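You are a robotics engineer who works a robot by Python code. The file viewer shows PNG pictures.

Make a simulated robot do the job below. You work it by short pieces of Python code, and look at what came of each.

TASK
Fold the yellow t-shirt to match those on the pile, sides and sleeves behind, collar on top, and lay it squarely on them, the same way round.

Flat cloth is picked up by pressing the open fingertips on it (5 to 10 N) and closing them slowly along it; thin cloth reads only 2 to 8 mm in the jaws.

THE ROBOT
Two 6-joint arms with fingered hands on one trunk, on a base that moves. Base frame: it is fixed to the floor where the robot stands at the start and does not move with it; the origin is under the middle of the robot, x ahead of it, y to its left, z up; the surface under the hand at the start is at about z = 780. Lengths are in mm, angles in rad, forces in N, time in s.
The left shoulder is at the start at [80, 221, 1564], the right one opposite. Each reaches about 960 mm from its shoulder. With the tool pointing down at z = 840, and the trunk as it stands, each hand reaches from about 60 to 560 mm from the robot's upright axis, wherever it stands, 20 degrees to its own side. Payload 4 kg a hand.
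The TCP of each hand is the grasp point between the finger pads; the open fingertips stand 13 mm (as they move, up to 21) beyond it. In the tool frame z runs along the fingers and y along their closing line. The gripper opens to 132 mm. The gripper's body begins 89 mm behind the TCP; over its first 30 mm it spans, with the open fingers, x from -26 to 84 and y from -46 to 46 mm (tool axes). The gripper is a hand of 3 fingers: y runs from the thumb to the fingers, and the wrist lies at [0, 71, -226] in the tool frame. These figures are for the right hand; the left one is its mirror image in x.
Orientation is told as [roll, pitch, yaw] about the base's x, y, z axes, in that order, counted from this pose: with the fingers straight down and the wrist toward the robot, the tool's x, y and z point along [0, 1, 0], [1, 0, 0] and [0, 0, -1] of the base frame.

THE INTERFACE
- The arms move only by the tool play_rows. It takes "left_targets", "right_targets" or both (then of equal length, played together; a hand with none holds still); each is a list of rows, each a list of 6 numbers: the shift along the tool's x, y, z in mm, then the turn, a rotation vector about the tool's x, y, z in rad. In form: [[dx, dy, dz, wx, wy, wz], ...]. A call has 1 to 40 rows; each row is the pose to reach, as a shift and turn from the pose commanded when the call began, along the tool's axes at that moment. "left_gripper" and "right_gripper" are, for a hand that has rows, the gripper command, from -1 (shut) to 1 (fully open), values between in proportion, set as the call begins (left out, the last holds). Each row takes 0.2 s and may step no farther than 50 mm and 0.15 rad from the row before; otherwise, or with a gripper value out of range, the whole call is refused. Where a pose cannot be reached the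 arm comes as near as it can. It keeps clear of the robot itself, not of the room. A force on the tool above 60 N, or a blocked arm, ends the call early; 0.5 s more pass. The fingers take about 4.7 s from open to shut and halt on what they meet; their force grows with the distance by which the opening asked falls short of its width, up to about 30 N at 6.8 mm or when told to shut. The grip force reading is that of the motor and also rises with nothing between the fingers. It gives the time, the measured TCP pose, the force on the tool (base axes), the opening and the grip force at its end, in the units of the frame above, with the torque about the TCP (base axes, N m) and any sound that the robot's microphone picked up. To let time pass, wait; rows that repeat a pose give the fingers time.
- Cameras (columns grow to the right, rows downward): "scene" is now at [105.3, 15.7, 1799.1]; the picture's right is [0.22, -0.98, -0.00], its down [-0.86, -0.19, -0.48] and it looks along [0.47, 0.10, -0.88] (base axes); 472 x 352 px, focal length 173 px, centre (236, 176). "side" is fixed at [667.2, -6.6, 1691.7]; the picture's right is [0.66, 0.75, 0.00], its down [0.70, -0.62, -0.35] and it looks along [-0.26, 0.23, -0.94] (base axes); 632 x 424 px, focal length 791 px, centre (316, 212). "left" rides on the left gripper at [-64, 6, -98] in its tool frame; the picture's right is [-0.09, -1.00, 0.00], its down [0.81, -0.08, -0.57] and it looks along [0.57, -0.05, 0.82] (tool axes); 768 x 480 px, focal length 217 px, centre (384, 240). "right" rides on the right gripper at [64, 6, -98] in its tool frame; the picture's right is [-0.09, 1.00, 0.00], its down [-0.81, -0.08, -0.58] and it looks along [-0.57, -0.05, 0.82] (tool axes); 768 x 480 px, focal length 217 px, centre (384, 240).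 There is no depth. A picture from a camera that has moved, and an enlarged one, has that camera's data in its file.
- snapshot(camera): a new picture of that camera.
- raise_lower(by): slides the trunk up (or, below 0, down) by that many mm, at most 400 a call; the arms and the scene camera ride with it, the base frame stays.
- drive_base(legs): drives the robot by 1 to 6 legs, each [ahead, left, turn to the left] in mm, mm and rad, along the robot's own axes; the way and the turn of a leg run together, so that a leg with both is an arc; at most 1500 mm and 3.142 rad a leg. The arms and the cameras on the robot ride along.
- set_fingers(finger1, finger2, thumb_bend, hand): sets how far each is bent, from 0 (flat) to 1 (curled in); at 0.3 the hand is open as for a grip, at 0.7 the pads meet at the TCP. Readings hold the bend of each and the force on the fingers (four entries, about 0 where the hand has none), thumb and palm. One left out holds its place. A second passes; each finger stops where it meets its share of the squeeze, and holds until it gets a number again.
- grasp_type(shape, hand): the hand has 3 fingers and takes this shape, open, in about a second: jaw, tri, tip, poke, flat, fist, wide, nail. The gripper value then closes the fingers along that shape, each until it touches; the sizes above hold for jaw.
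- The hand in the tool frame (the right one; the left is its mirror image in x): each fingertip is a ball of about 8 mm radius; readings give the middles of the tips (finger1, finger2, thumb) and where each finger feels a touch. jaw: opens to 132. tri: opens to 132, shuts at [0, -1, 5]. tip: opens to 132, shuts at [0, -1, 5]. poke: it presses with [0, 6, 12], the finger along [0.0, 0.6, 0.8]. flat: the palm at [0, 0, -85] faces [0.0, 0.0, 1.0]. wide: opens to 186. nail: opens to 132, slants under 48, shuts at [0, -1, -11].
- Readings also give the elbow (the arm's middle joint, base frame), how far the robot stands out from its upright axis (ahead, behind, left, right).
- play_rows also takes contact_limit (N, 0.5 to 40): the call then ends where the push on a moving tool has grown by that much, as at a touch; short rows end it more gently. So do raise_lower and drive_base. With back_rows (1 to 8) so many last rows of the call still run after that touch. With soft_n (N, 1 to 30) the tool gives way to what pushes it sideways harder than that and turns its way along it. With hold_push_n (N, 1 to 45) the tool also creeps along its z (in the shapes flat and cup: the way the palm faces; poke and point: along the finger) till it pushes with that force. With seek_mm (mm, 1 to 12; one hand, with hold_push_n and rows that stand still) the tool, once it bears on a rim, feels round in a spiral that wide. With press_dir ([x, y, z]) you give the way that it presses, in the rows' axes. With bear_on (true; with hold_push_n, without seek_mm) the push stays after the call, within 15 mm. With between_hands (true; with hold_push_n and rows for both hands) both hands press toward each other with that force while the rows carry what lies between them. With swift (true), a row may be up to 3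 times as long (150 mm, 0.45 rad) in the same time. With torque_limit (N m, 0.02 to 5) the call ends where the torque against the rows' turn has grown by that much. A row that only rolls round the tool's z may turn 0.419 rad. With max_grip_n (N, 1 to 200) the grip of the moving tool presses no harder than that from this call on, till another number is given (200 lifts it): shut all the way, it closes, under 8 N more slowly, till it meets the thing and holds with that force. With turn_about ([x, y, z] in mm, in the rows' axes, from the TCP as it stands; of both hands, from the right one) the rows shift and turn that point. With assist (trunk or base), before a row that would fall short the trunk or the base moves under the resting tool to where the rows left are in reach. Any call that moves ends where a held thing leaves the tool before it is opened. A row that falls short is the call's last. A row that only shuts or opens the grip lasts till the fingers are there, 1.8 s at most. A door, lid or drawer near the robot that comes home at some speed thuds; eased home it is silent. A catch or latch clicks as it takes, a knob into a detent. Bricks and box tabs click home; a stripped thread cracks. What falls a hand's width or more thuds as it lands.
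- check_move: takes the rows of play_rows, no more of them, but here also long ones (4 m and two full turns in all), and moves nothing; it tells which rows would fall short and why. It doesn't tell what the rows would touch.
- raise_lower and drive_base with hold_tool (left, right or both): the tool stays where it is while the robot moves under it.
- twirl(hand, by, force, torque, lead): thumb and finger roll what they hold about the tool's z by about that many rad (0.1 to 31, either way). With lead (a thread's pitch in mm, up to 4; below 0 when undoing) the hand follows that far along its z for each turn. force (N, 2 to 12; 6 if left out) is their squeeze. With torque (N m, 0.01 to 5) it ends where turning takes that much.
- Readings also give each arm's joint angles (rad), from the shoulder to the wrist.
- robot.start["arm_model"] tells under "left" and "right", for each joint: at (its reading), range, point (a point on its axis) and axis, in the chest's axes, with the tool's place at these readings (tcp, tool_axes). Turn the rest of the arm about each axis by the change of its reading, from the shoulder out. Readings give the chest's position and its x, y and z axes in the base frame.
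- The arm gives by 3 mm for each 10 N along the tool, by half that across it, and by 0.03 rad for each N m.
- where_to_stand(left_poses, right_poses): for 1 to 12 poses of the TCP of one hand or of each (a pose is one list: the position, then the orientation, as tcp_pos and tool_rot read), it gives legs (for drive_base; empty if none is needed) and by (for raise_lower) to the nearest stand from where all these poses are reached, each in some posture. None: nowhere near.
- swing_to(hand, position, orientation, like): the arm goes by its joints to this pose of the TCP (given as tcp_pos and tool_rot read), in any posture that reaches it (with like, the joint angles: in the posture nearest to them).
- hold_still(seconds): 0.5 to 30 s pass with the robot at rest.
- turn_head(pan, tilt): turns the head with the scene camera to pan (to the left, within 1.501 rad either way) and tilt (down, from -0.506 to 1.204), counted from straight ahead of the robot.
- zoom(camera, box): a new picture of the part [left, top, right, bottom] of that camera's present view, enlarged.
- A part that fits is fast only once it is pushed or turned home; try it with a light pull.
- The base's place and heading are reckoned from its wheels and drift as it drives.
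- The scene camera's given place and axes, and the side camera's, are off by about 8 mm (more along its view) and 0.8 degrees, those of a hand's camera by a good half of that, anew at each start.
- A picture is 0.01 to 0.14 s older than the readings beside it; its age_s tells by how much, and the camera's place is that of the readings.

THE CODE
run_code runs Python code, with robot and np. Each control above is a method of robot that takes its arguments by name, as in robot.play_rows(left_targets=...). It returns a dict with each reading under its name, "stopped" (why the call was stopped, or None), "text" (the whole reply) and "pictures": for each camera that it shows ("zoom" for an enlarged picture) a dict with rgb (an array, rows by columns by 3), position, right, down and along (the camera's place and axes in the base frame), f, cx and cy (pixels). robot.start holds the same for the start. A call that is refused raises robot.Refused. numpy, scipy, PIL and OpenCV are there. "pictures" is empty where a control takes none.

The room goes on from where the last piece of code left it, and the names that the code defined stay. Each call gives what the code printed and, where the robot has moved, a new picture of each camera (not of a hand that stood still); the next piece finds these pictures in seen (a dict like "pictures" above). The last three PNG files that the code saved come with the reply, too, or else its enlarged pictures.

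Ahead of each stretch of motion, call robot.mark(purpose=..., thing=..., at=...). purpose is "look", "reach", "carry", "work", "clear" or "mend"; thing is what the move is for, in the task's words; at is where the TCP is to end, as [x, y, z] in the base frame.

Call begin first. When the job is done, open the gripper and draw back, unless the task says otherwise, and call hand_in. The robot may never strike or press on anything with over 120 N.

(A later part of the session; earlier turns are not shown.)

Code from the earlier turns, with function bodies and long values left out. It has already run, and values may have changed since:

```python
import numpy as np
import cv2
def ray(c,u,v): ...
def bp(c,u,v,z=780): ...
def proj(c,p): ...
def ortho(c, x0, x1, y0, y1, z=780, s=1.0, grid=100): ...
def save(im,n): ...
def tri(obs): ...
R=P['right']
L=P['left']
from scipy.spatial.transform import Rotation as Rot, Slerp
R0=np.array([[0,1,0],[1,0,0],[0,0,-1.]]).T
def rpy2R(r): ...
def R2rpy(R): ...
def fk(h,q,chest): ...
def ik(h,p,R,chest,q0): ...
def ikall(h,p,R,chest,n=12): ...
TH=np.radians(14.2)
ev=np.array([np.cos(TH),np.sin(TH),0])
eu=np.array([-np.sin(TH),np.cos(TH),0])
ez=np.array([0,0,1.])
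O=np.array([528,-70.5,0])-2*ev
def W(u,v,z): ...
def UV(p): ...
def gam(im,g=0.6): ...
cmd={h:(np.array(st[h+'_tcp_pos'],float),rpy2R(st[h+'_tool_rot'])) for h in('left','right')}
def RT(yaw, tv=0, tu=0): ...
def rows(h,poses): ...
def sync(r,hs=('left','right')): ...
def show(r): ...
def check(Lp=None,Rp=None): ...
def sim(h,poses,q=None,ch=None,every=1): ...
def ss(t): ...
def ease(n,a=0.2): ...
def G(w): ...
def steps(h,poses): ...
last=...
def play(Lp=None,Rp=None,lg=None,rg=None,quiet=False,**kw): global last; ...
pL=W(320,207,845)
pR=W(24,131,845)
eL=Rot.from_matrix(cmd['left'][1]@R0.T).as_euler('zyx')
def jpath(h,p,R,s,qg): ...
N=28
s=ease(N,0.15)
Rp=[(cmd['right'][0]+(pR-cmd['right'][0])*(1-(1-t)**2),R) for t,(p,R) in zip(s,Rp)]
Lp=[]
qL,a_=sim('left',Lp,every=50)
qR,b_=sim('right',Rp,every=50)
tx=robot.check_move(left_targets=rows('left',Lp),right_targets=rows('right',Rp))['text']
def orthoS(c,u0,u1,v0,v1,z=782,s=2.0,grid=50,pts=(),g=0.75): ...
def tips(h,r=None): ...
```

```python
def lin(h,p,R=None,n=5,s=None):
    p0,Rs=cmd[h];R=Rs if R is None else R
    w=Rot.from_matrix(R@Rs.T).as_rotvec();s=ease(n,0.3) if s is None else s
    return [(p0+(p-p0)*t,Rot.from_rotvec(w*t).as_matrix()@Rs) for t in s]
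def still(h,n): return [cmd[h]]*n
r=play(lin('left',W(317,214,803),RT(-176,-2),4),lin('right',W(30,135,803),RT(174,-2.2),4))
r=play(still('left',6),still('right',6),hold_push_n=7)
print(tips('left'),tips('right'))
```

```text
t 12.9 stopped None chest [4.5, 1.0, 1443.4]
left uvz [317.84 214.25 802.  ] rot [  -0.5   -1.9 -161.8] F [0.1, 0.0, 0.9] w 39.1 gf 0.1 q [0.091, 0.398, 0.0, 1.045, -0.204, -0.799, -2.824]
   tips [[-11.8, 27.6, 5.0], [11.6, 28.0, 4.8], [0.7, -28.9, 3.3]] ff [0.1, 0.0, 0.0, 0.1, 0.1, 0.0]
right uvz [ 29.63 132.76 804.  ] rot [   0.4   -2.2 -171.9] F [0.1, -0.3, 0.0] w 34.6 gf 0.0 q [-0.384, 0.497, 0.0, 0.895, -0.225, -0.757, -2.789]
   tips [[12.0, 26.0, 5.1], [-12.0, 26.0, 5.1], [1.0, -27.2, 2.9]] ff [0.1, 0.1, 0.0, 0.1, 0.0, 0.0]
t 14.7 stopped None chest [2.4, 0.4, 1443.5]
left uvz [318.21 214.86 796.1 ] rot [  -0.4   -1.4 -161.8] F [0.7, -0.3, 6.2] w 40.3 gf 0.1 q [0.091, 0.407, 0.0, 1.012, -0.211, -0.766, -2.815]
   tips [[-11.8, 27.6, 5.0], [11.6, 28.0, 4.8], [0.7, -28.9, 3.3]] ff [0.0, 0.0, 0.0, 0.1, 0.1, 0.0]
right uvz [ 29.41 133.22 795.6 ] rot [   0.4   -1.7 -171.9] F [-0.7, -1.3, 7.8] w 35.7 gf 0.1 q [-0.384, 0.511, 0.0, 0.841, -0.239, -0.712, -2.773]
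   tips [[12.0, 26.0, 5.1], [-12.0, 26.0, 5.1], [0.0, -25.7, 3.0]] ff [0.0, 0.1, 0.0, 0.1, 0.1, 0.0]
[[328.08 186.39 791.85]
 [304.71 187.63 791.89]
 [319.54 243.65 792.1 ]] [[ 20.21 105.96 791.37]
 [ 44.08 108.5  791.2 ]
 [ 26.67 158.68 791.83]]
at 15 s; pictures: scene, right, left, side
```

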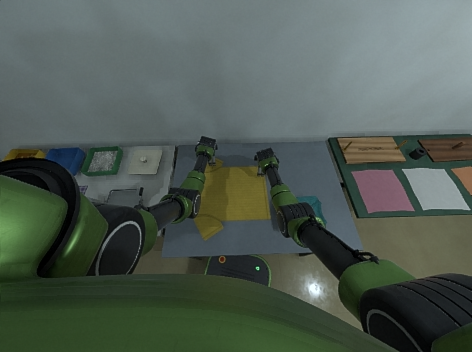

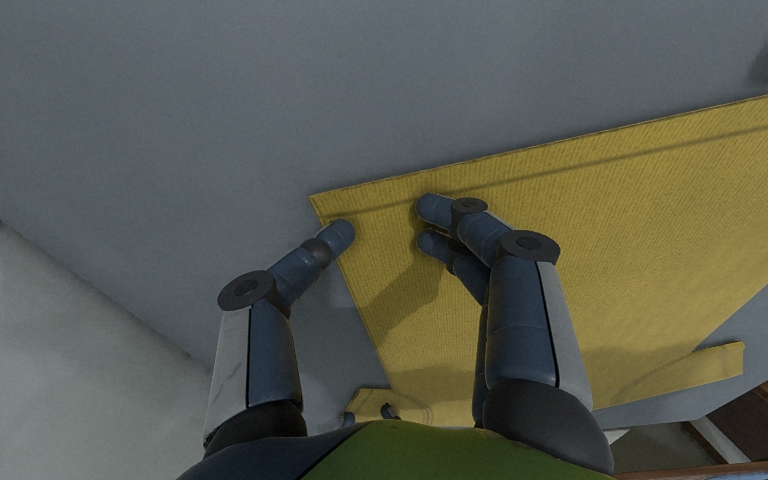

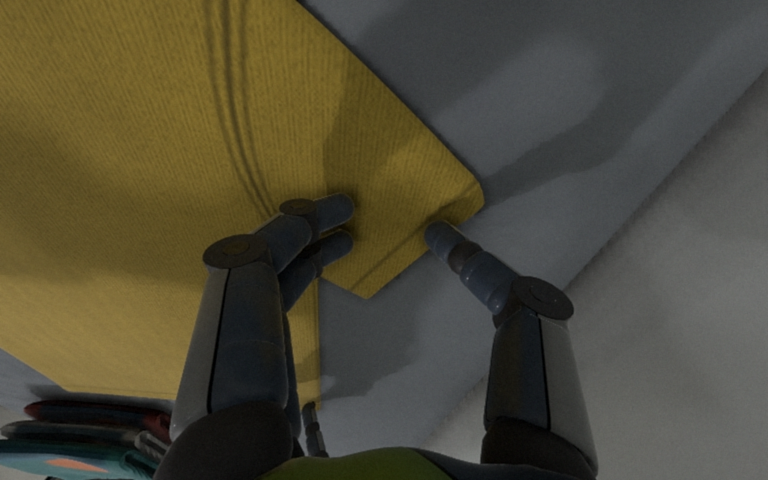

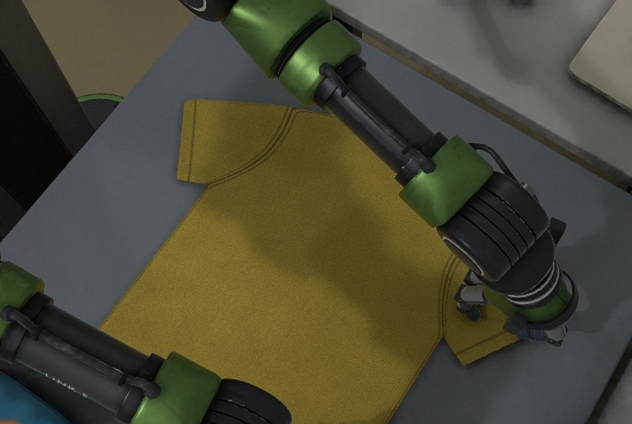

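```python
def shift(h,d,n,tail=0):
    p0,Rs=cmd[h];pp=[(p0+np.asarray(d)*(i+1)/n,Rs) for i in range(n)]
    return pp+[pp[-1]]*tail
r=play(shift('left',-17*ev,7,3),shift('right',-15*ev,7,3),-1,-1,hold_push_n=7)
print(tips('left'),tips('right'))
zl=robot.zoom(camera='left',box=[264,140,504,290]);zr=robot.zoom(camera='right',box=[264,140,504,290])
```

```text
t 17.1 stopped None chest [2.7, 0.6, 1443.4]
left uvz [317.65 198.32 796.  ] rot [  -0.4   -1.6 -161.8] F [0.5, -0.3, 6.6] w 0.0 gf 29.9 q [0.086, 0.351, 0.0, 1.096, -0.208, -0.799, -2.817]
   tips [[-12.3, 3.7, 4.9], [12.2, 4.2, 4.6], [-0.2, -5.5, 2.6]] ff [0.0, 0.0, 0.1, 0.0, 0.1, 0.0]
right uvz [ 29.55 118.41 796.3 ] rot [   0.4   -1.9 -171.8] F [0.3, 0.8, 5.8] w 0.0 gf 30.4 q [-0.387, 0.452, 0.0, 0.941, -0.227, -0.756, -2.786]
   tips [[11.8, 3.3, 6.5], [-11.5, 5.5, 6.2], [0.1, -9.2, 3.3]] ff [0.1, 0.1, 0.1, 0.0, 0.0, 0.0]
[[329.68 193.64 791.29]
 [305.21 194.85 791.43]
 [318.24 203.72 793.25]] [[ 18.14 113.67 790.  ]
 [ 41.54 113.94 790.2 ]
 [ 28.47 127.43 792.7 ]]
at 18 s; pictures: scene, right, left, side, 027_zoom.png, 028_zoom.png
```

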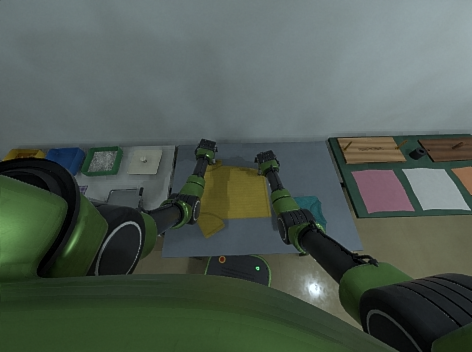

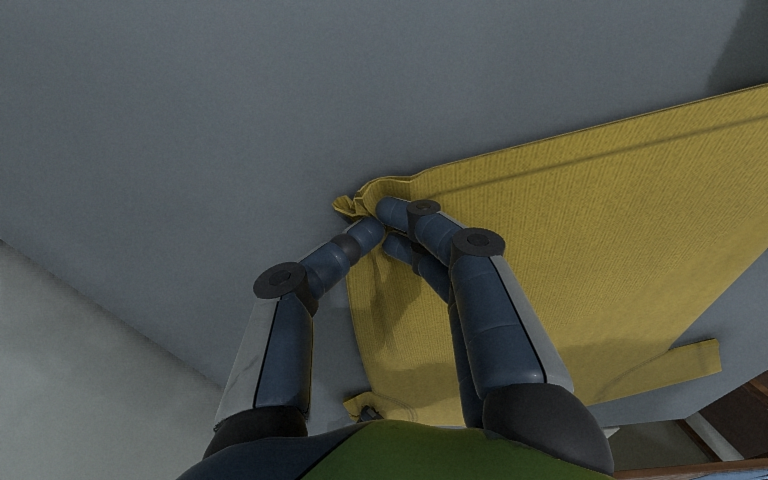

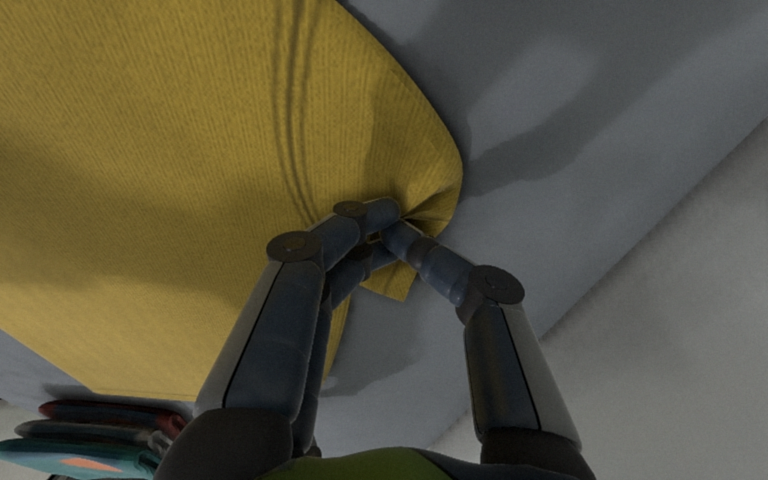

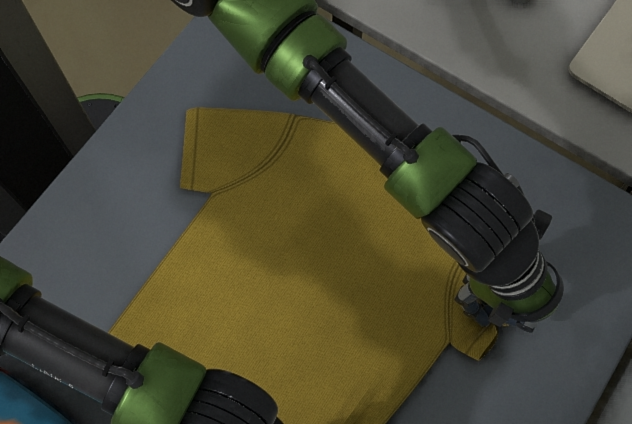

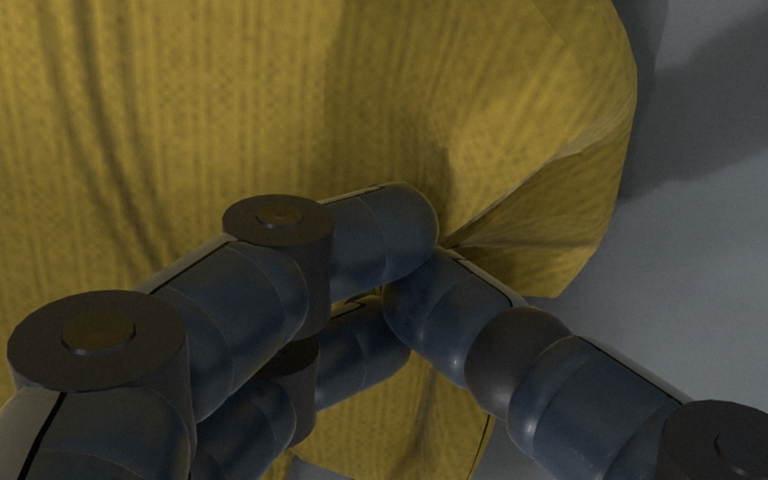

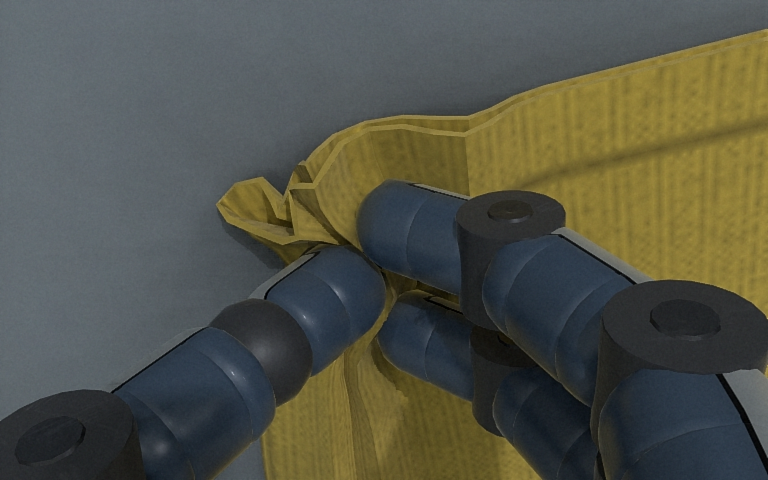

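```python
robot.mark(purpose='work',thing='yellow t-shirt: fold the far side and sleeve in',at=[float(x) for x in W(318,10,805)])
r=play(lin('left',W(318,186,845),n=5),lin('right',W(30,116,822),n=5))
zl=robot.zoom(camera='left',box=[264,140,504,290]);zr=robot.zoom(camera='right',box=[264,140,504,290])
```

```text
t 19.4 stopped None chest [4.2, 0.9, 1443.4]
left uvz [318.41 184.69 841.5 ] rot [  -0.5   -1.8 -161.8] F [0.4, -0.2, 0.1] w 0.0 gf 29.6 q [0.082, 0.288, 0.0, 1.326, -0.183, -0.967, -2.855]
   tips [[-12.3, 3.7, 4.9], [12.0, -1.8, 3.3], [-0.5, -1.3, 1.6]] ff [0.0, 0.0, 0.0, 0.0, 0.1, 0.0]
right uvz [ 29.78 115.06 819.3 ] rot [   0.4   -2.2 -171.8] F [-0.3, 0.5, -0.1] w 0.0 gf 30.1 q [-0.389, 0.421, 0.0, 1.065, -0.209, -0.848, -2.81]
   tips [[11.8, 3.3, 6.5], [-12.0, 3.6, 4.4], [0.0, -8.7, 4.1]] ff [0.1, 0.0, 0.0, 0.0, 0.0, 0.1]
at 19 s; pictures: scene, right, left, side, 031_zoom.png, 032_zoom.png
```

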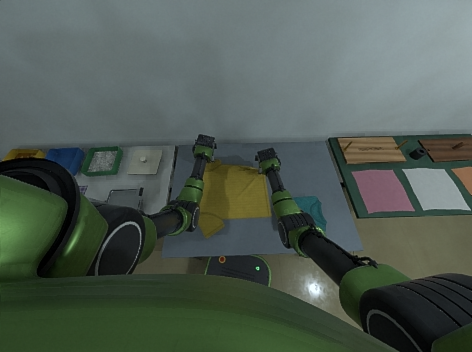

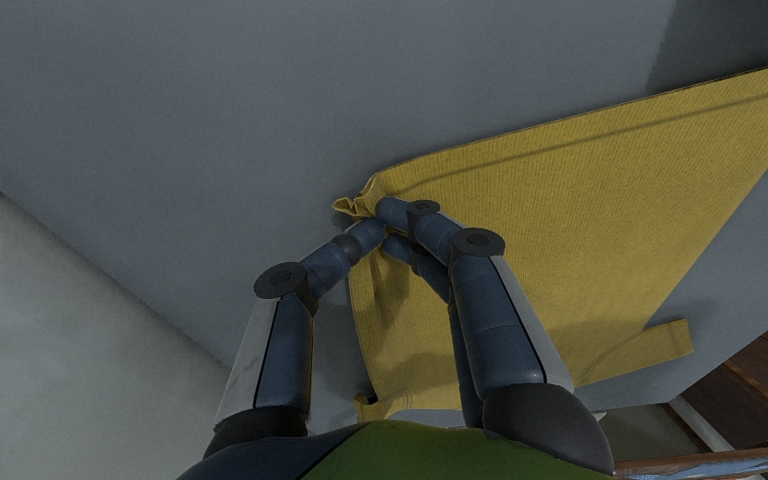

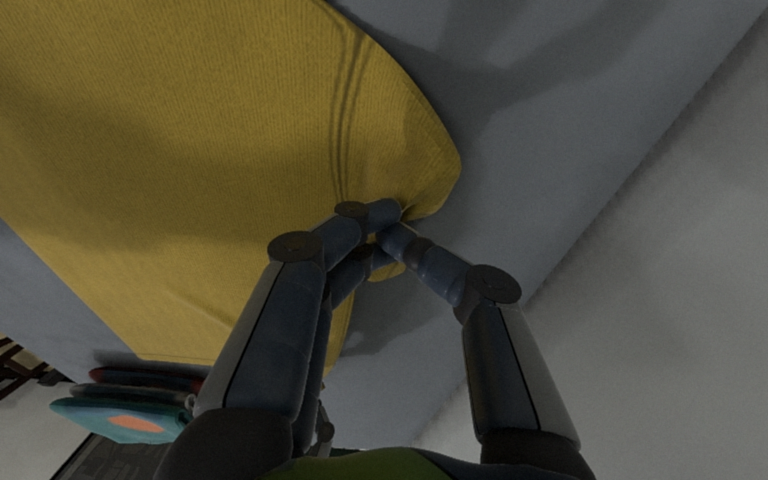

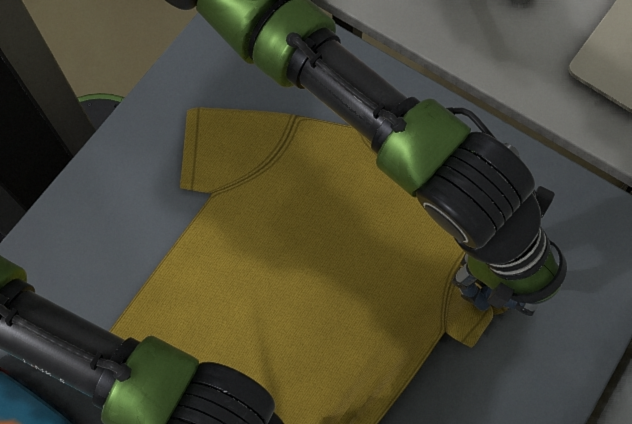

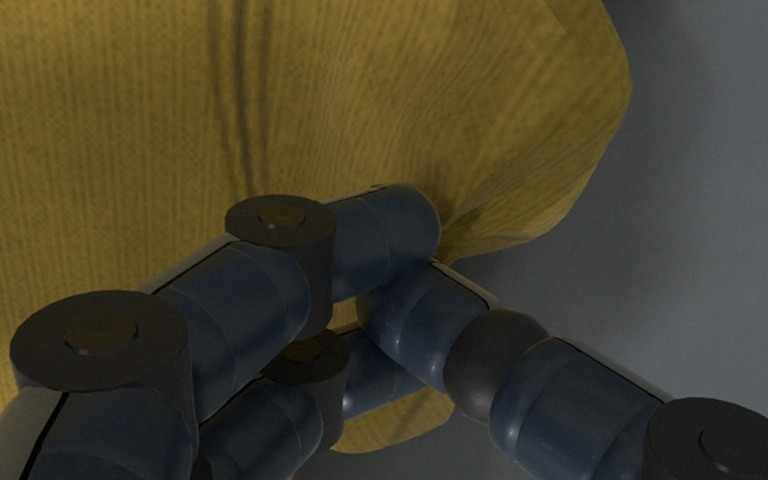

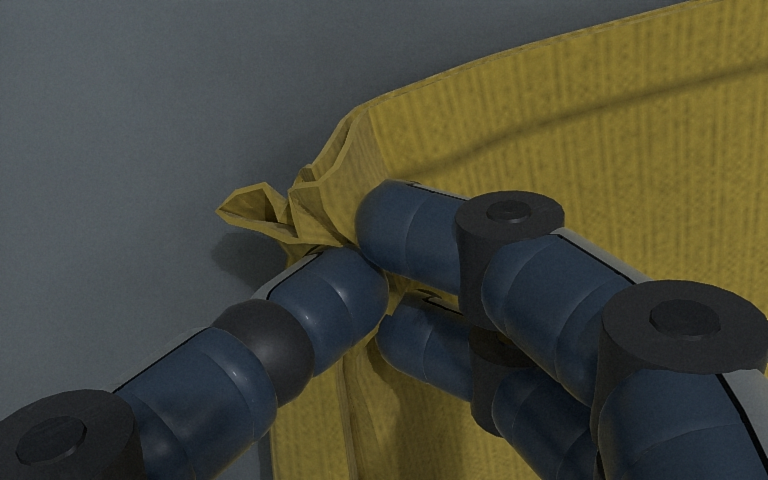

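```python
robot.mark(purpose='mend',thing='yellow t-shirt: far hem corner, a smaller pinch',at=[float(x) for x in W(30,158,797)])
pp=[(W(30,116,820),cmd['right'][1])]*3
pp+=[(W(30,116+36*t,820),cmd['right'][1]) for t in ease(4,0.3)]
r=play(None,pp,None,G(20))
zr=robot.zoom(camera='right',box=[264,120,504,270])
save(orthoS(robot.snapshot(camera='right')['pictures']['right'],-60,200,-20,220,z=784,s=3,pts=tips('right')),'o2.png')
```

```text
t 21.4 stopped None chest [4.2, 0.9, 1443.4]
left uvz [318.66 184.55 841.5 ] rot [  -0.5   -1.8 -161.8] F [0.4, 0.2, 0.0] w 0.0 gf 29.8 q [0.082, 0.286, 0.0, 1.326, -0.183, -0.967, -2.855]
   tips [[-12.3, 3.7, 4.9], [12.0, -1.8, 3.3], [-0.5, -1.3, 1.6]] ff [0.0, 0.1, 0.0, 0.0, 0.0, 0.0]
right uvz [ 29.33 150.64 816.9 ] rot [   0.4   -2.2 -171.9] F [0.1, -0.1, 0.0] w 21.3 gf 0.0 q [-0.379, 0.557, 0.0, 0.836, -0.222, -0.756, -2.796]
   tips [[11.8, 17.6, 5.0], [-12.6, 18.7, 5.3], [-0.3, -19.4, 3.3]] ff [0.1, 0.0, 0.0, 0.0, 0.0, 0.0]
at 21 s; pictures: scene, right, side, o2.png
```

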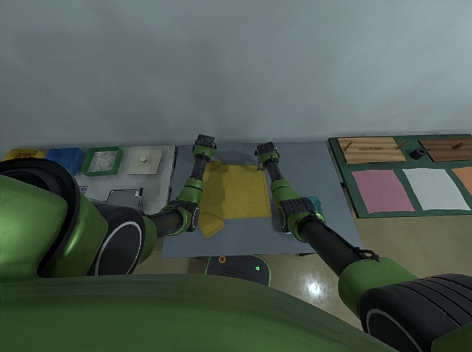

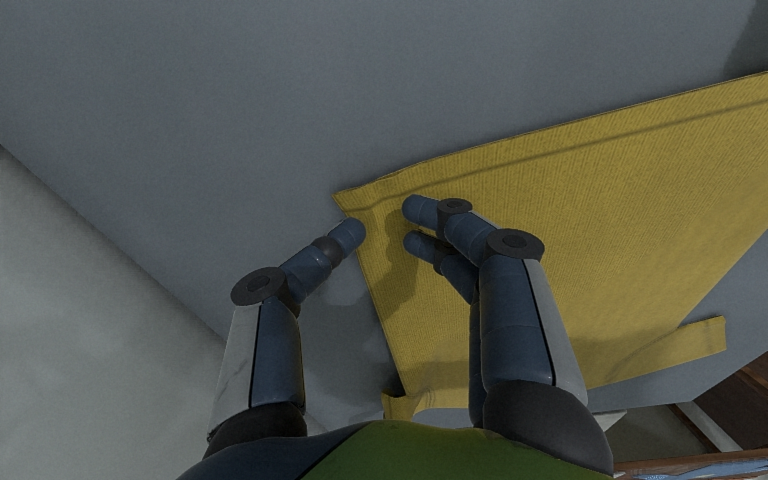

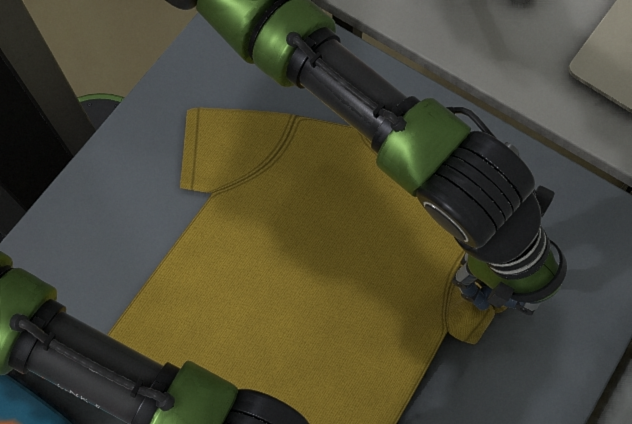

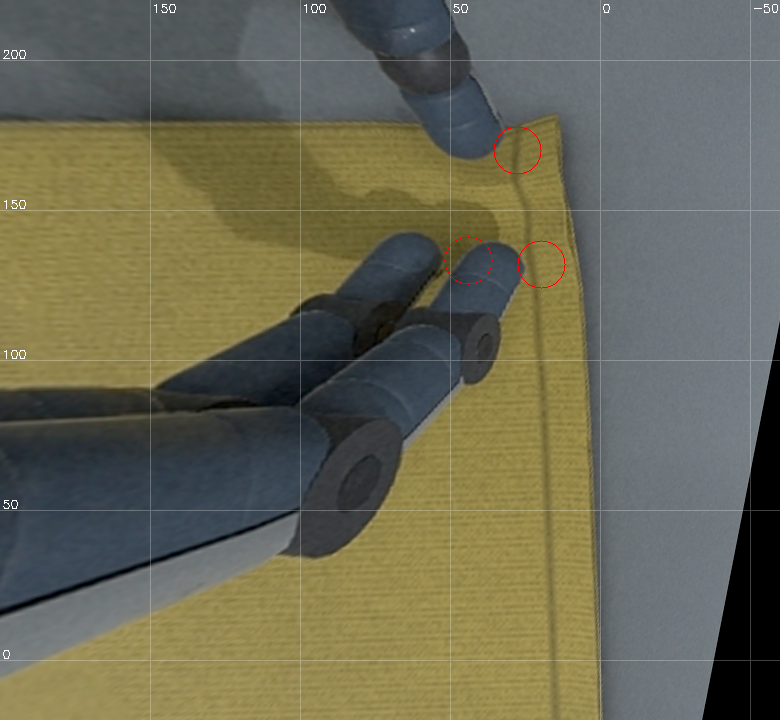

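```python
r=play(None,lin('right',W(33,162,801),RT(174,-2.6),3),None,G(14),quiet=True)
r=play(None,still('right',4),hold_push_n=7)
print(tips('right'))
z0=robot.zoom(camera='right',box=[264,140,504,290])
r=play(None,shift('right',-10*ev,4,3),None,-1,hold_push_n=7)
print(tips('right'))
zr=robot.zoom(camera='right',box=[264,140,504,290])
```

```text
t 24.0 stopped None chest [3.4, 1.0, 1443.5]
left uvz [318.75 184.57 841.4 ] rot [  -0.5   -1.8 -161.8] F [0.5, 0.0, 0.0] w 0.0 gf 30.0 q [0.082, 0.288, 0.0, 1.323, -0.183, -0.965, -2.855]
   tips [[-12.3, 3.7, 4.9], [12.0, -1.8, 3.3], [-0.5, -1.3, 1.6]] ff [0.1, 0.1, 0.0, 0.0, 0.0, 0.0]
right uvz [ 32.91 162.99 795.1 ] rot [   0.    -2.5 -171.8] F [-0.4, -0.6, 8.3] w 14.1 gf 0.0 q [-0.379, 0.677, 0.0, 0.553, -0.255, -0.602, -2.742]
   tips [[11.4, 15.1, 4.3], [-12.5, 15.0, 4.8], [-0.4, -14.9, 4.0]] ff [0.0, 0.0, 0.0, 0.0, 0.0, 0.0]
[[ 23.18 146.61 791.47]
 [ 46.94 149.19 790.96]
 [ 31.77 177.66 790.45]]
t 25.9 stopped None chest [3.8, 1.0, 1443.4]
left uvz [318.73 184.67 841.5 ] rot [  -0.5   -1.8 -161.8] F [0.6, 0.0, 0.3] w 0.0 gf 29.6 q [0.082, 0.288, 0.0, 1.325, -0.183, -0.967, -2.855]
   tips [[-12.3, 3.7, 4.9], [12.0, -1.8, 3.3], [-0.5, -1.3, 1.6]] ff [0.1, 0.0, 0.0, 0.1, 0.0, 0.0]
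right uvz [ 33.48 151.79 794.7 ] rot [  -0.1   -2.7 -171.8] F [0.0, 0.3, 4.3] w 0.0 gf 30.1 q [-0.382, 0.611, 0.0, 0.672, -0.236, -0.658, -2.761]
   tips [[11.6, 2.3, 4.4], [-11.4, 1.1, 4.3], [0.1, -1.1, 2.6]] ff [0.0, 0.1, 0.1, 0.0, 0.0, 0.0]
[[ 22.21 148.09 790.39]
 [ 44.96 151.68 790.48]
 [ 33.28 152.75 792.05]]
at 26 s; pictures: scene, right, side, 040_zoom.png, 042_zoom.png
```

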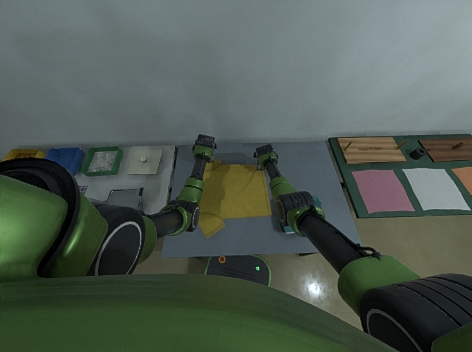

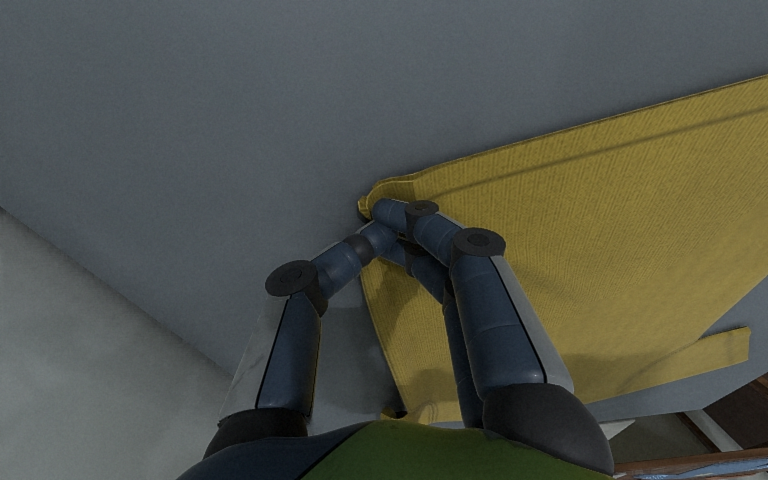

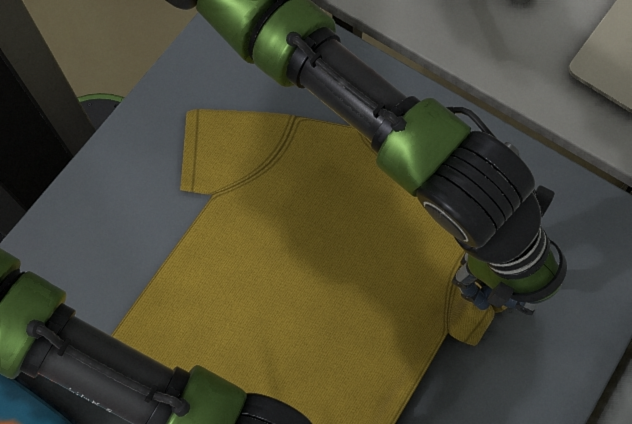

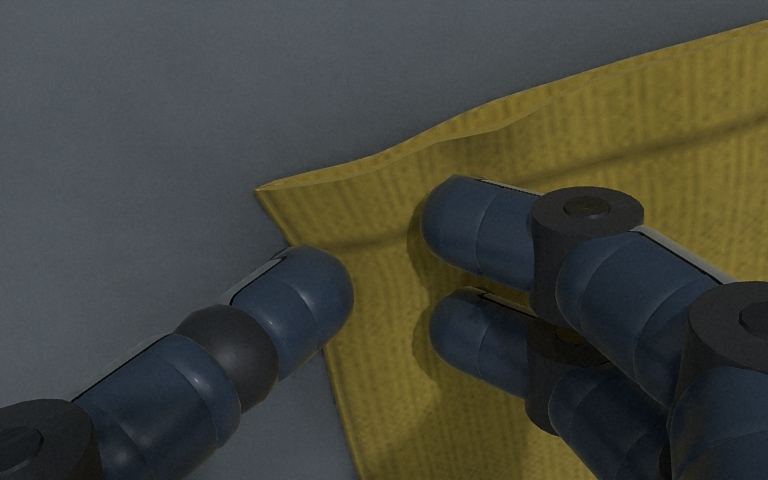

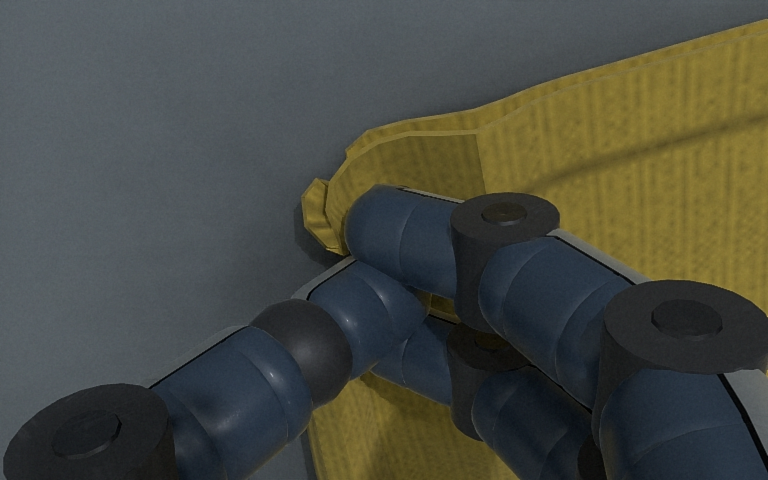

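```python
vf=107
def arc(u,vf,rv,rz,th,z0=797): return W(u,vf+rv*np.cos(th),z0+rz*np.sin(th))
s1=ease(8,0.25)
thL=np.radians(31+(105-31)*s1);thR=np.radians(105*s1)
Lp=[(arc(317,vf,90,86,a),RT(-176,-2+16*t)) for a,t in zip(thL,s1)]
Rp=[(arc(32,vf,44,40,a),RT(174,-2.6+16*t)) for a,t in zip(thR,s1)]
full=[(arc(317,vf,84,86,np.radians(175)),RT(-176,28))],[(arc(32,vf,36,40,np.radians(170)),RT(174,28))]
sim('left',Lp+full[0],every=20);sim('right',Rp+full[1],every=20)
robot.mark(purpose='work',thing='yellow t-shirt: fold the far side and sleeve in',at=[float(x) for x in W(317,22,805)])
r=play(Lp,Rp)
```

```text
left 0 err 0.0 [ 0.08  0.28  1.33 -0.18 -0.96 -2.85] tcp [317. 182. 845.] wrist [ 312.  116. 1072.]
left 8 err 0.0 [-0.11 -0.36  1.71 -1.09 -0.43 -1.89] tcp [317.  23. 804.] wrist [ 312. -145.  971.]
right 0 err 0.0 [-0.38  0.61  0.68 -0.24 -0.66 -2.76] tcp [ 32. 151. 800.] wrist [  39.   88. 1028.]
right 8 err 0.0 [-0.45  0.04  1.35 -0.88 -0.33 -2.13] tcp [ 32.  72. 804.] wrist [ 39. -96. 970.]
t 28.2 stopped None chest [3.0, 0.6, 1443.4]
left uvz [316.84  82.48 877.3 ] rot [   1.3   13.8 -161.6] F [1.3, -0.2, 0.4] w 0.0 gf 30.3 q [0.003, -0.141, 0.0, 1.862, -0.328, -0.827, -2.71]
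   tips [[-12.4, 2.1, 5.1], [12.0, -1.8, 3.3], [-0.5, -1.3, 1.6]] ff [0.0, 0.0, 0.0, 0.0, 0.1, 0.0]
right uvz [ 31.6   94.79 834.8 ] rot [  -1.3   13.1 -172. ] F [0.2, 0.4, -0.4] w 0.0 gf 29.5 q [-0.417, 0.187, 0.0, 1.372, -0.333, -0.67, -2.695]
   tips [[12.5, 0.1, 3.5], [-11.9, -0.7, 3.7], [0.0, 1.0, 0.3]] ff [0.0, 0.0, 0.0, 0.1, 0.0, 0.0]
at 28 s; pictures: scene, right, left, side
```

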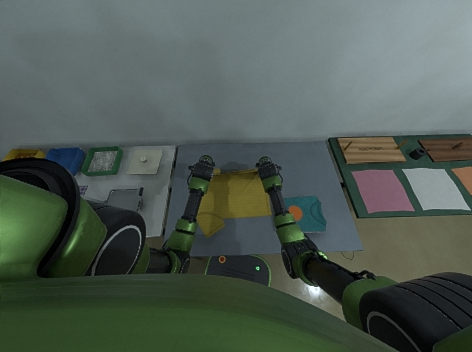

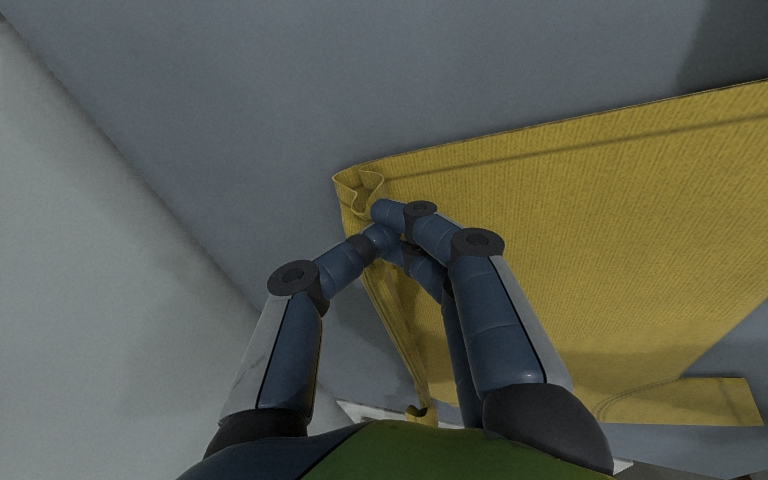

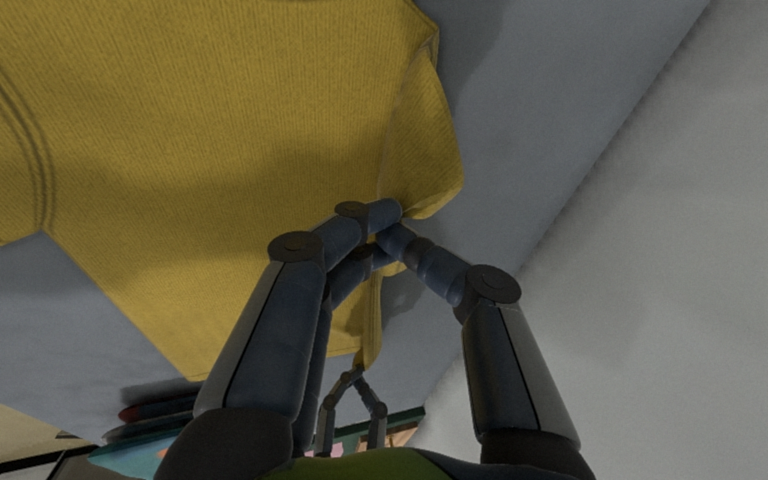

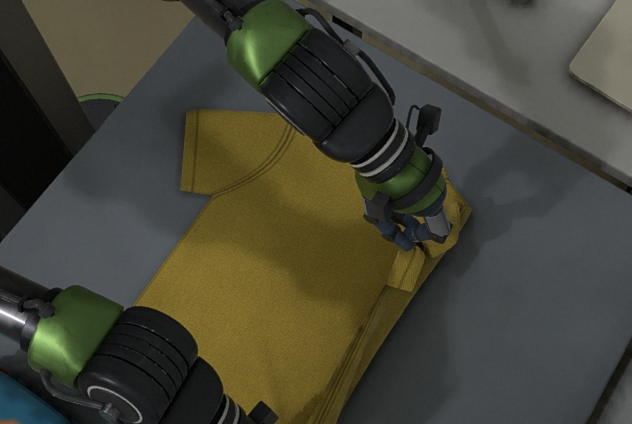

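```python
s1=ease(7,0.25)
thL=np.radians(105+(170-105)*s1);thR=np.radians(105+(162-105)*s1)
Lp=[(arc(316,vf,90-2*t,86,a),RT(-176,14+14*t)) for a,t in zip(thL,s1)]
Rp=[(arc(32,vf,44,40,a),RT(174,13.4+14.6*t)) for a,t in zip(thR,s1)]
r=play(Lp,Rp)
def snap(c): return robot.snapshot(camera=c)['pictures'][c]
def views(u0=-60,u1=500,v0=-300,v1=220,z=785,s=1.6):
    save(orthoS(snap('side'),u0,u1,v0,v1,z=z,s=s),'o1.png')
    save(orthoS(snap('right'),u0,u1,v0,v1,z=z,s=s),'o2.png')
    save(orthoS(snap('left'),u0,u1,v0,v1,z=z,s=s),'o3.png')
views()
```

```text
t 31.4 stopped None chest [1.8, 0.5, 1443.4]
left uvz [316.02  19.25 808.7 ] rot [   2.1   27.8 -161.3] F [1.4, 0.0, 0.6] w 0.0 gf 30.3 q [-0.12, -0.374, 0.0, 1.745, -1.08, -0.438, -1.904]
   tips [[-12.4, -0.6, 4.3], [12.3, -2.3, 1.5], [-0.2, 1.2, 0.5]] ff [0.1, 0.0, 0.0, 0.0, 0.0, 0.0]
right uvz [ 31.74  64.08 808.4 ] rot [  -2.8   27.4 -172.7] F [0.6, 0.5, -1.0] w 0.0 gf 29.7 q [-0.454, 0.01, 0.0, 1.398, -0.836, -0.358, -2.18]
   tips [[12.6, -0.2, 2.3], [-11.7, -1.9, 2.2], [0.6, 2.4, 1.3]] ff [0.0, 0.1, 0.0, 0.0, 0.0, 0.1]
at 31 s; pictures: scene, right, left, side, o1.png, o2.png, o3.png
```

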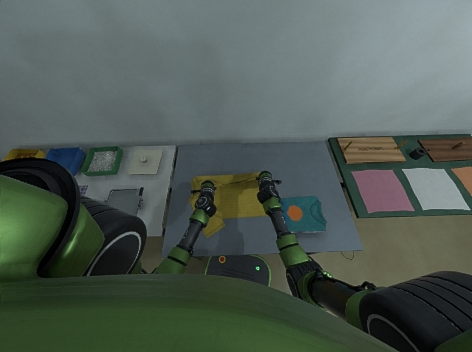

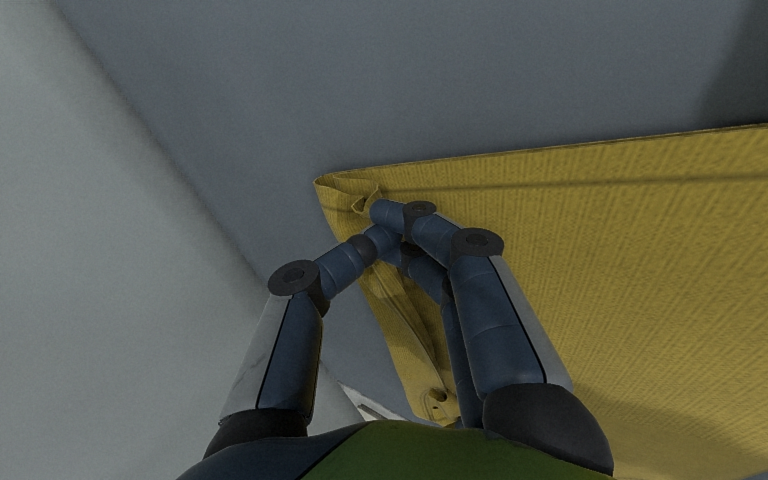

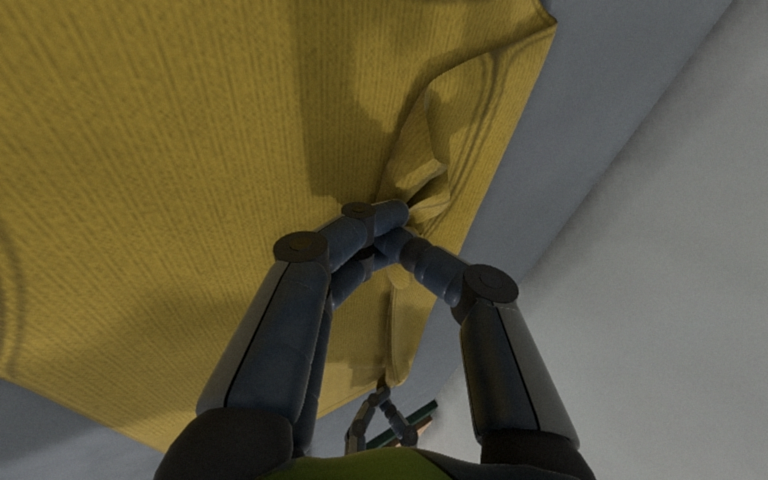

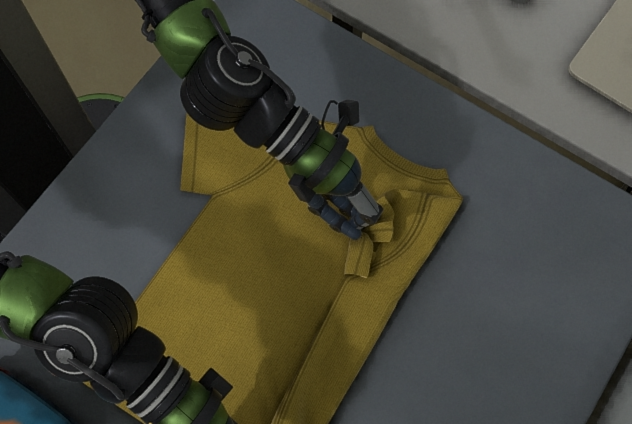

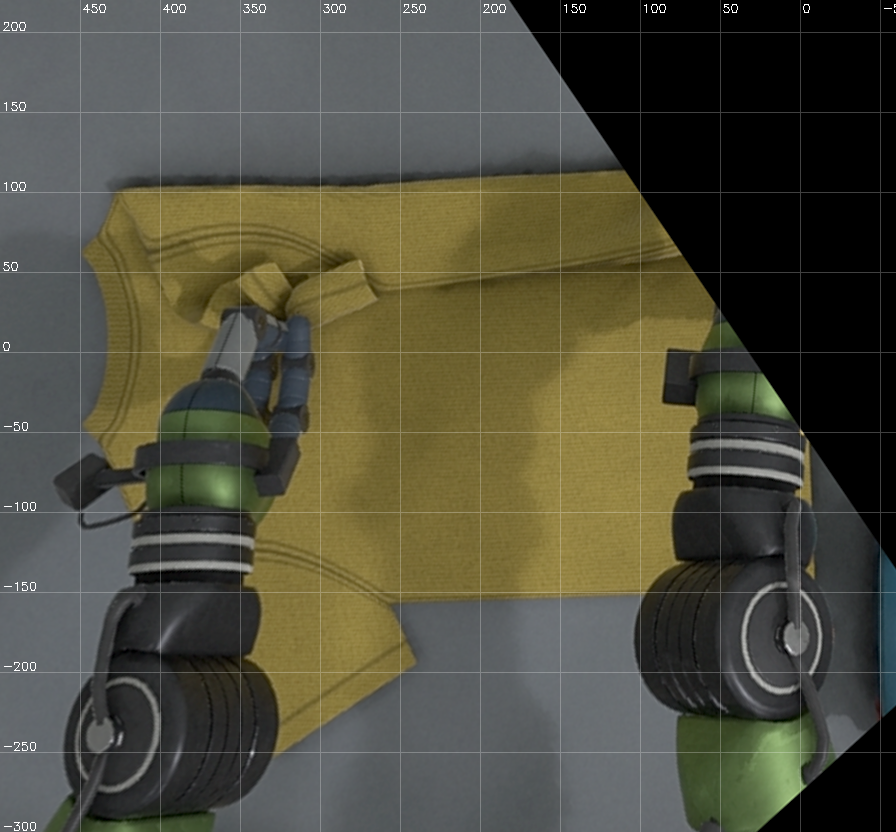

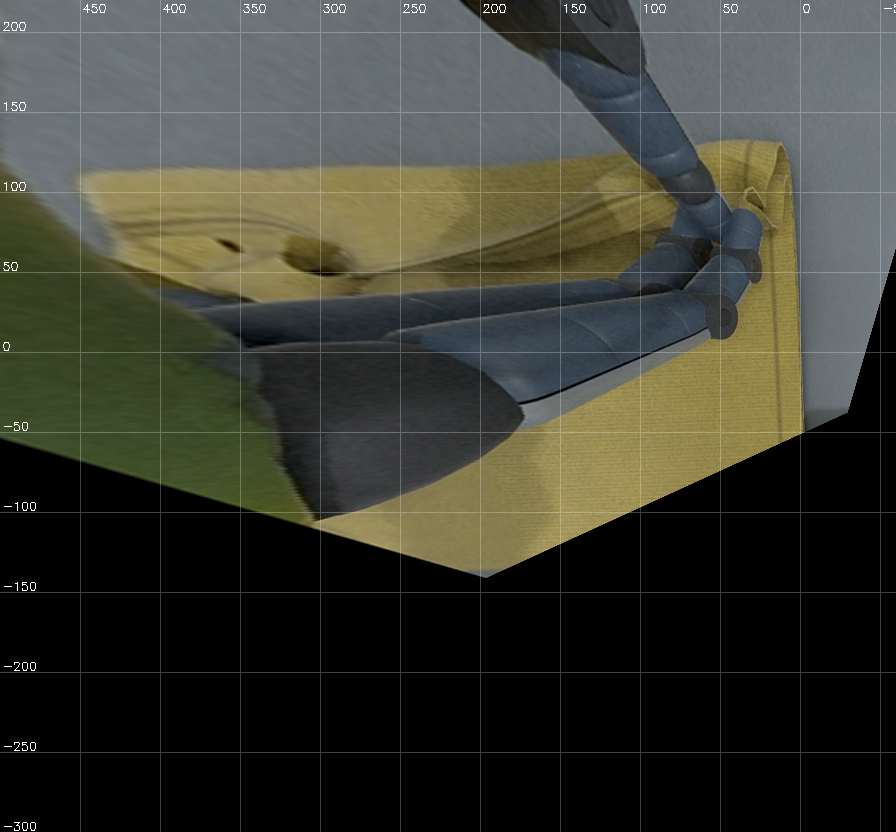

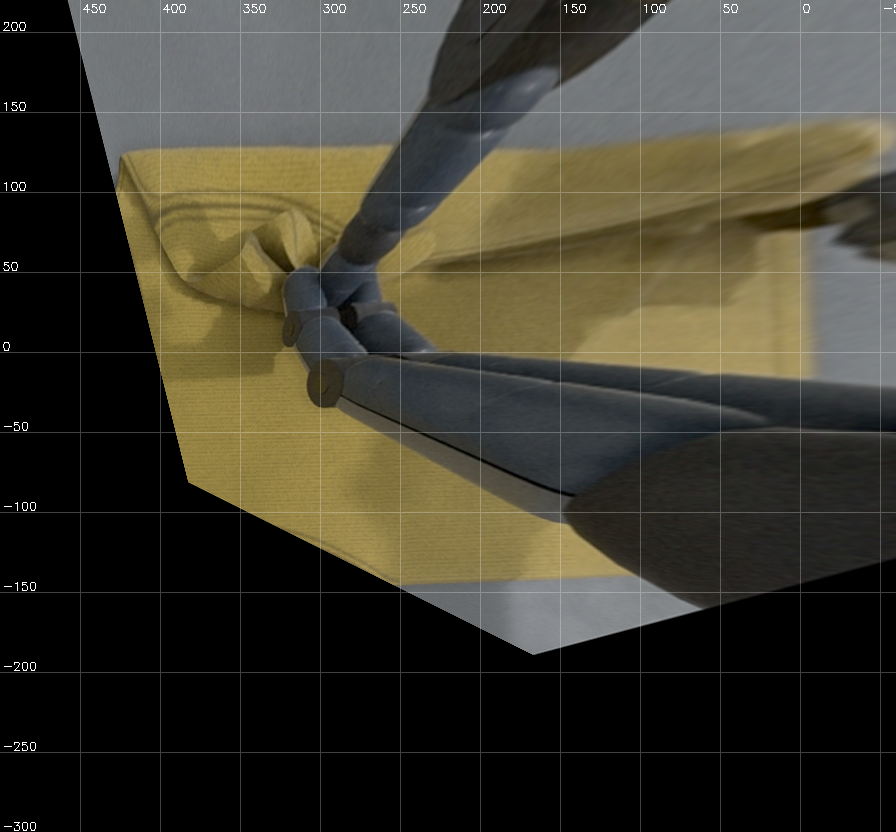

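```python
Lp=lin('left',W(315,10,820),RT(-176,55),6);Rp=lin('right',W(31,37,816),RT(174,46),6)
print(steps('left',Lp),steps('right',Rp))
q,a_=sim('left',Lp);q,b_=sim('right',Rp)
print(a_[-1].round(),b_[-1].round())
print(robot.check_move(left_targets=rows('left',Lp),right_targets=rows('right',Rp))['text'])
```

```text
(np.float64(3.1144184422534105), 0.11160921269332165) (np.float64(6.85493592215142), 0.0744061417955479)
left 0 err 0.0 [-0.13 -0.37  1.73 -1.17 -0.43 -1.82] tcp [316.  20. 812.] wrist [ 311. -154.  973.]
left 1 err 0.0 [-0.15 -0.4   1.7  -1.51 -0.43 -1.47] tcp [316.  18. 814.] wrist [ 311. -170.  958.]
left 2 err 0.0 [-0.19 -0.42  1.65 -1.87 -0.5  -1.1 ] tcp [316.  15. 816.] wrist [ 311. -187.  938.]
left 3 err 0.0 [-0.23 -0.42  1.59 -2.12 -0.62 -0.85] tcp [315.  13. 818.] wrist [ 310. -202.  917.]
left 4 err 0.0 [-0.26 -0.41  1.52 -2.26 -0.74 -0.71] tcp [315.  11. 819.] wrist [ 310. -212.  898.]
left 5 err 0.0 [-0.26 -0.41  1.49 -2.3  -0.78 -0.67] tcp [315.  10. 820.] wrist [ 310. -215.  892.]
right 0 err 0.0 [-0.45  0.01  1.38 -0.91 -0.33 -2.1 ] tcp [ 32.  63. 810.] wrist [  39. -108.  973.]
right 1 err 0.0 [-0.46 -0.02  1.39 -1.17 -0.29 -1.84] tcp [ 32.  58. 811.] wrist [  39. -123.  963.]
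right 2 err 0.0 [-0.47 -0.06  1.39 -1.56 -0.28 -1.45] tcp [ 31.  51. 813.] wrist [  39. -141.  951.]
right 3 err 0.0 [-0.48 -0.09  1.38 -1.93 -0.32 -1.08] tcp [ 31.  44. 814.] wrist [  39. -157.  937.]
right 4 err 0.0 [-0.49 -0.11  1.37 -2.16 -0.37 -0.84] tcp [ 31.  39. 816.] wrist [  38. -170.  926.]
right 5 err 0.0 [-0.49 -0.12  1.36 -2.22 -0.39 -0.78] tcp [ 31.  37. 816.] wrist [  38. -174.  922.]
[[  76.  221. 1548.]
 [  76.  221. 1444.]
 [  33.  233. 1341.]
 [ -34.  251. 1085.]
 [  43.  230. 1000.]
 [ 241.  177.  892.]
 [ 308.  197.  898.]] [[  76. -221. 1547.]
 [  76. -221. 1444.]
 [  65. -227. 1332.]
 [  72. -223. 1067.]
 [ 153. -180.  996.]
 [ 348.  -76.  922.]
 [ 416.  -64.  917.]]
every row is in reach
left fingertips at the last pose, as now bent (base frame): [[458.0, 249.0, 815.0], [464.0, 226.0, 818.0], [457.0, 236.0, 816.0]]
right fingertips at the last pose, as now bent (base frame): [[558.0, -44.0, 812.0], [555.0, -20.0, 815.0], [553.0, -32.0, 813.0]]
at 31 s; pictures: scene, side
```

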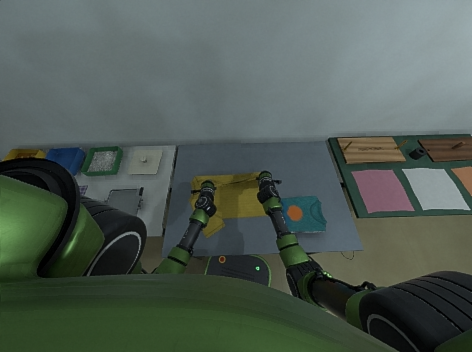

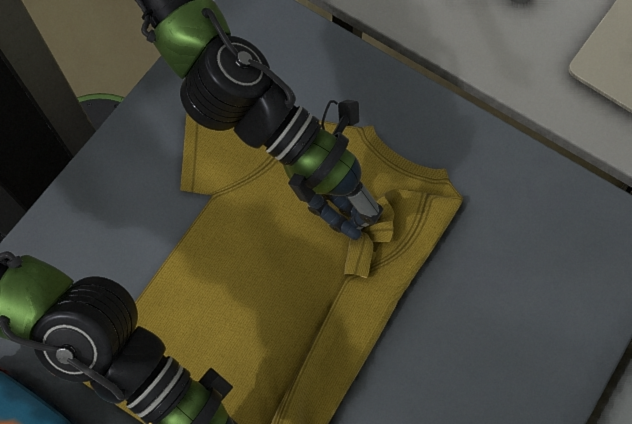

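```python
r=play(Lp,Rp)
views()
```

```text
t 33.3 stopped None chest [1.3, 0.4, 1443.4]
left uvz [314.82   8.94 816.8 ] rot [   5.7   54.6 -158.9] F [2.1, 0.7, 0.3] w 0.0 gf 27.6 q [-0.272, -0.417, 0.0, 1.492, -2.299, -0.794, -0.661]
   tips [[-12.1, -0.2, 4.5], [12.9, -0.9, 2.9], [0.2, -0.1, 1.0]] ff [0.1, 0.0, 0.0, 0.0, 0.1, 0.1]
right uvz [ 30.44  35.8  815.7 ] rot [  -5.9   45.3 -174.2] F [1.3, 0.2, -1.6] w 0.0 gf 30.3 q [-0.496, -0.127, 0.0, 1.381, -2.196, -0.391, -0.81]
   tips [[12.6, -0.2, 2.3], [-11.7, -1.9, 2.2], [0.6, 2.4, 1.3]] ff [0.1, 0.0, 0.0, 0.1, 0.1, 0.0]
at 34 s; pictures: scene, right, left, side, o1.png, o2.png, o3.png
```

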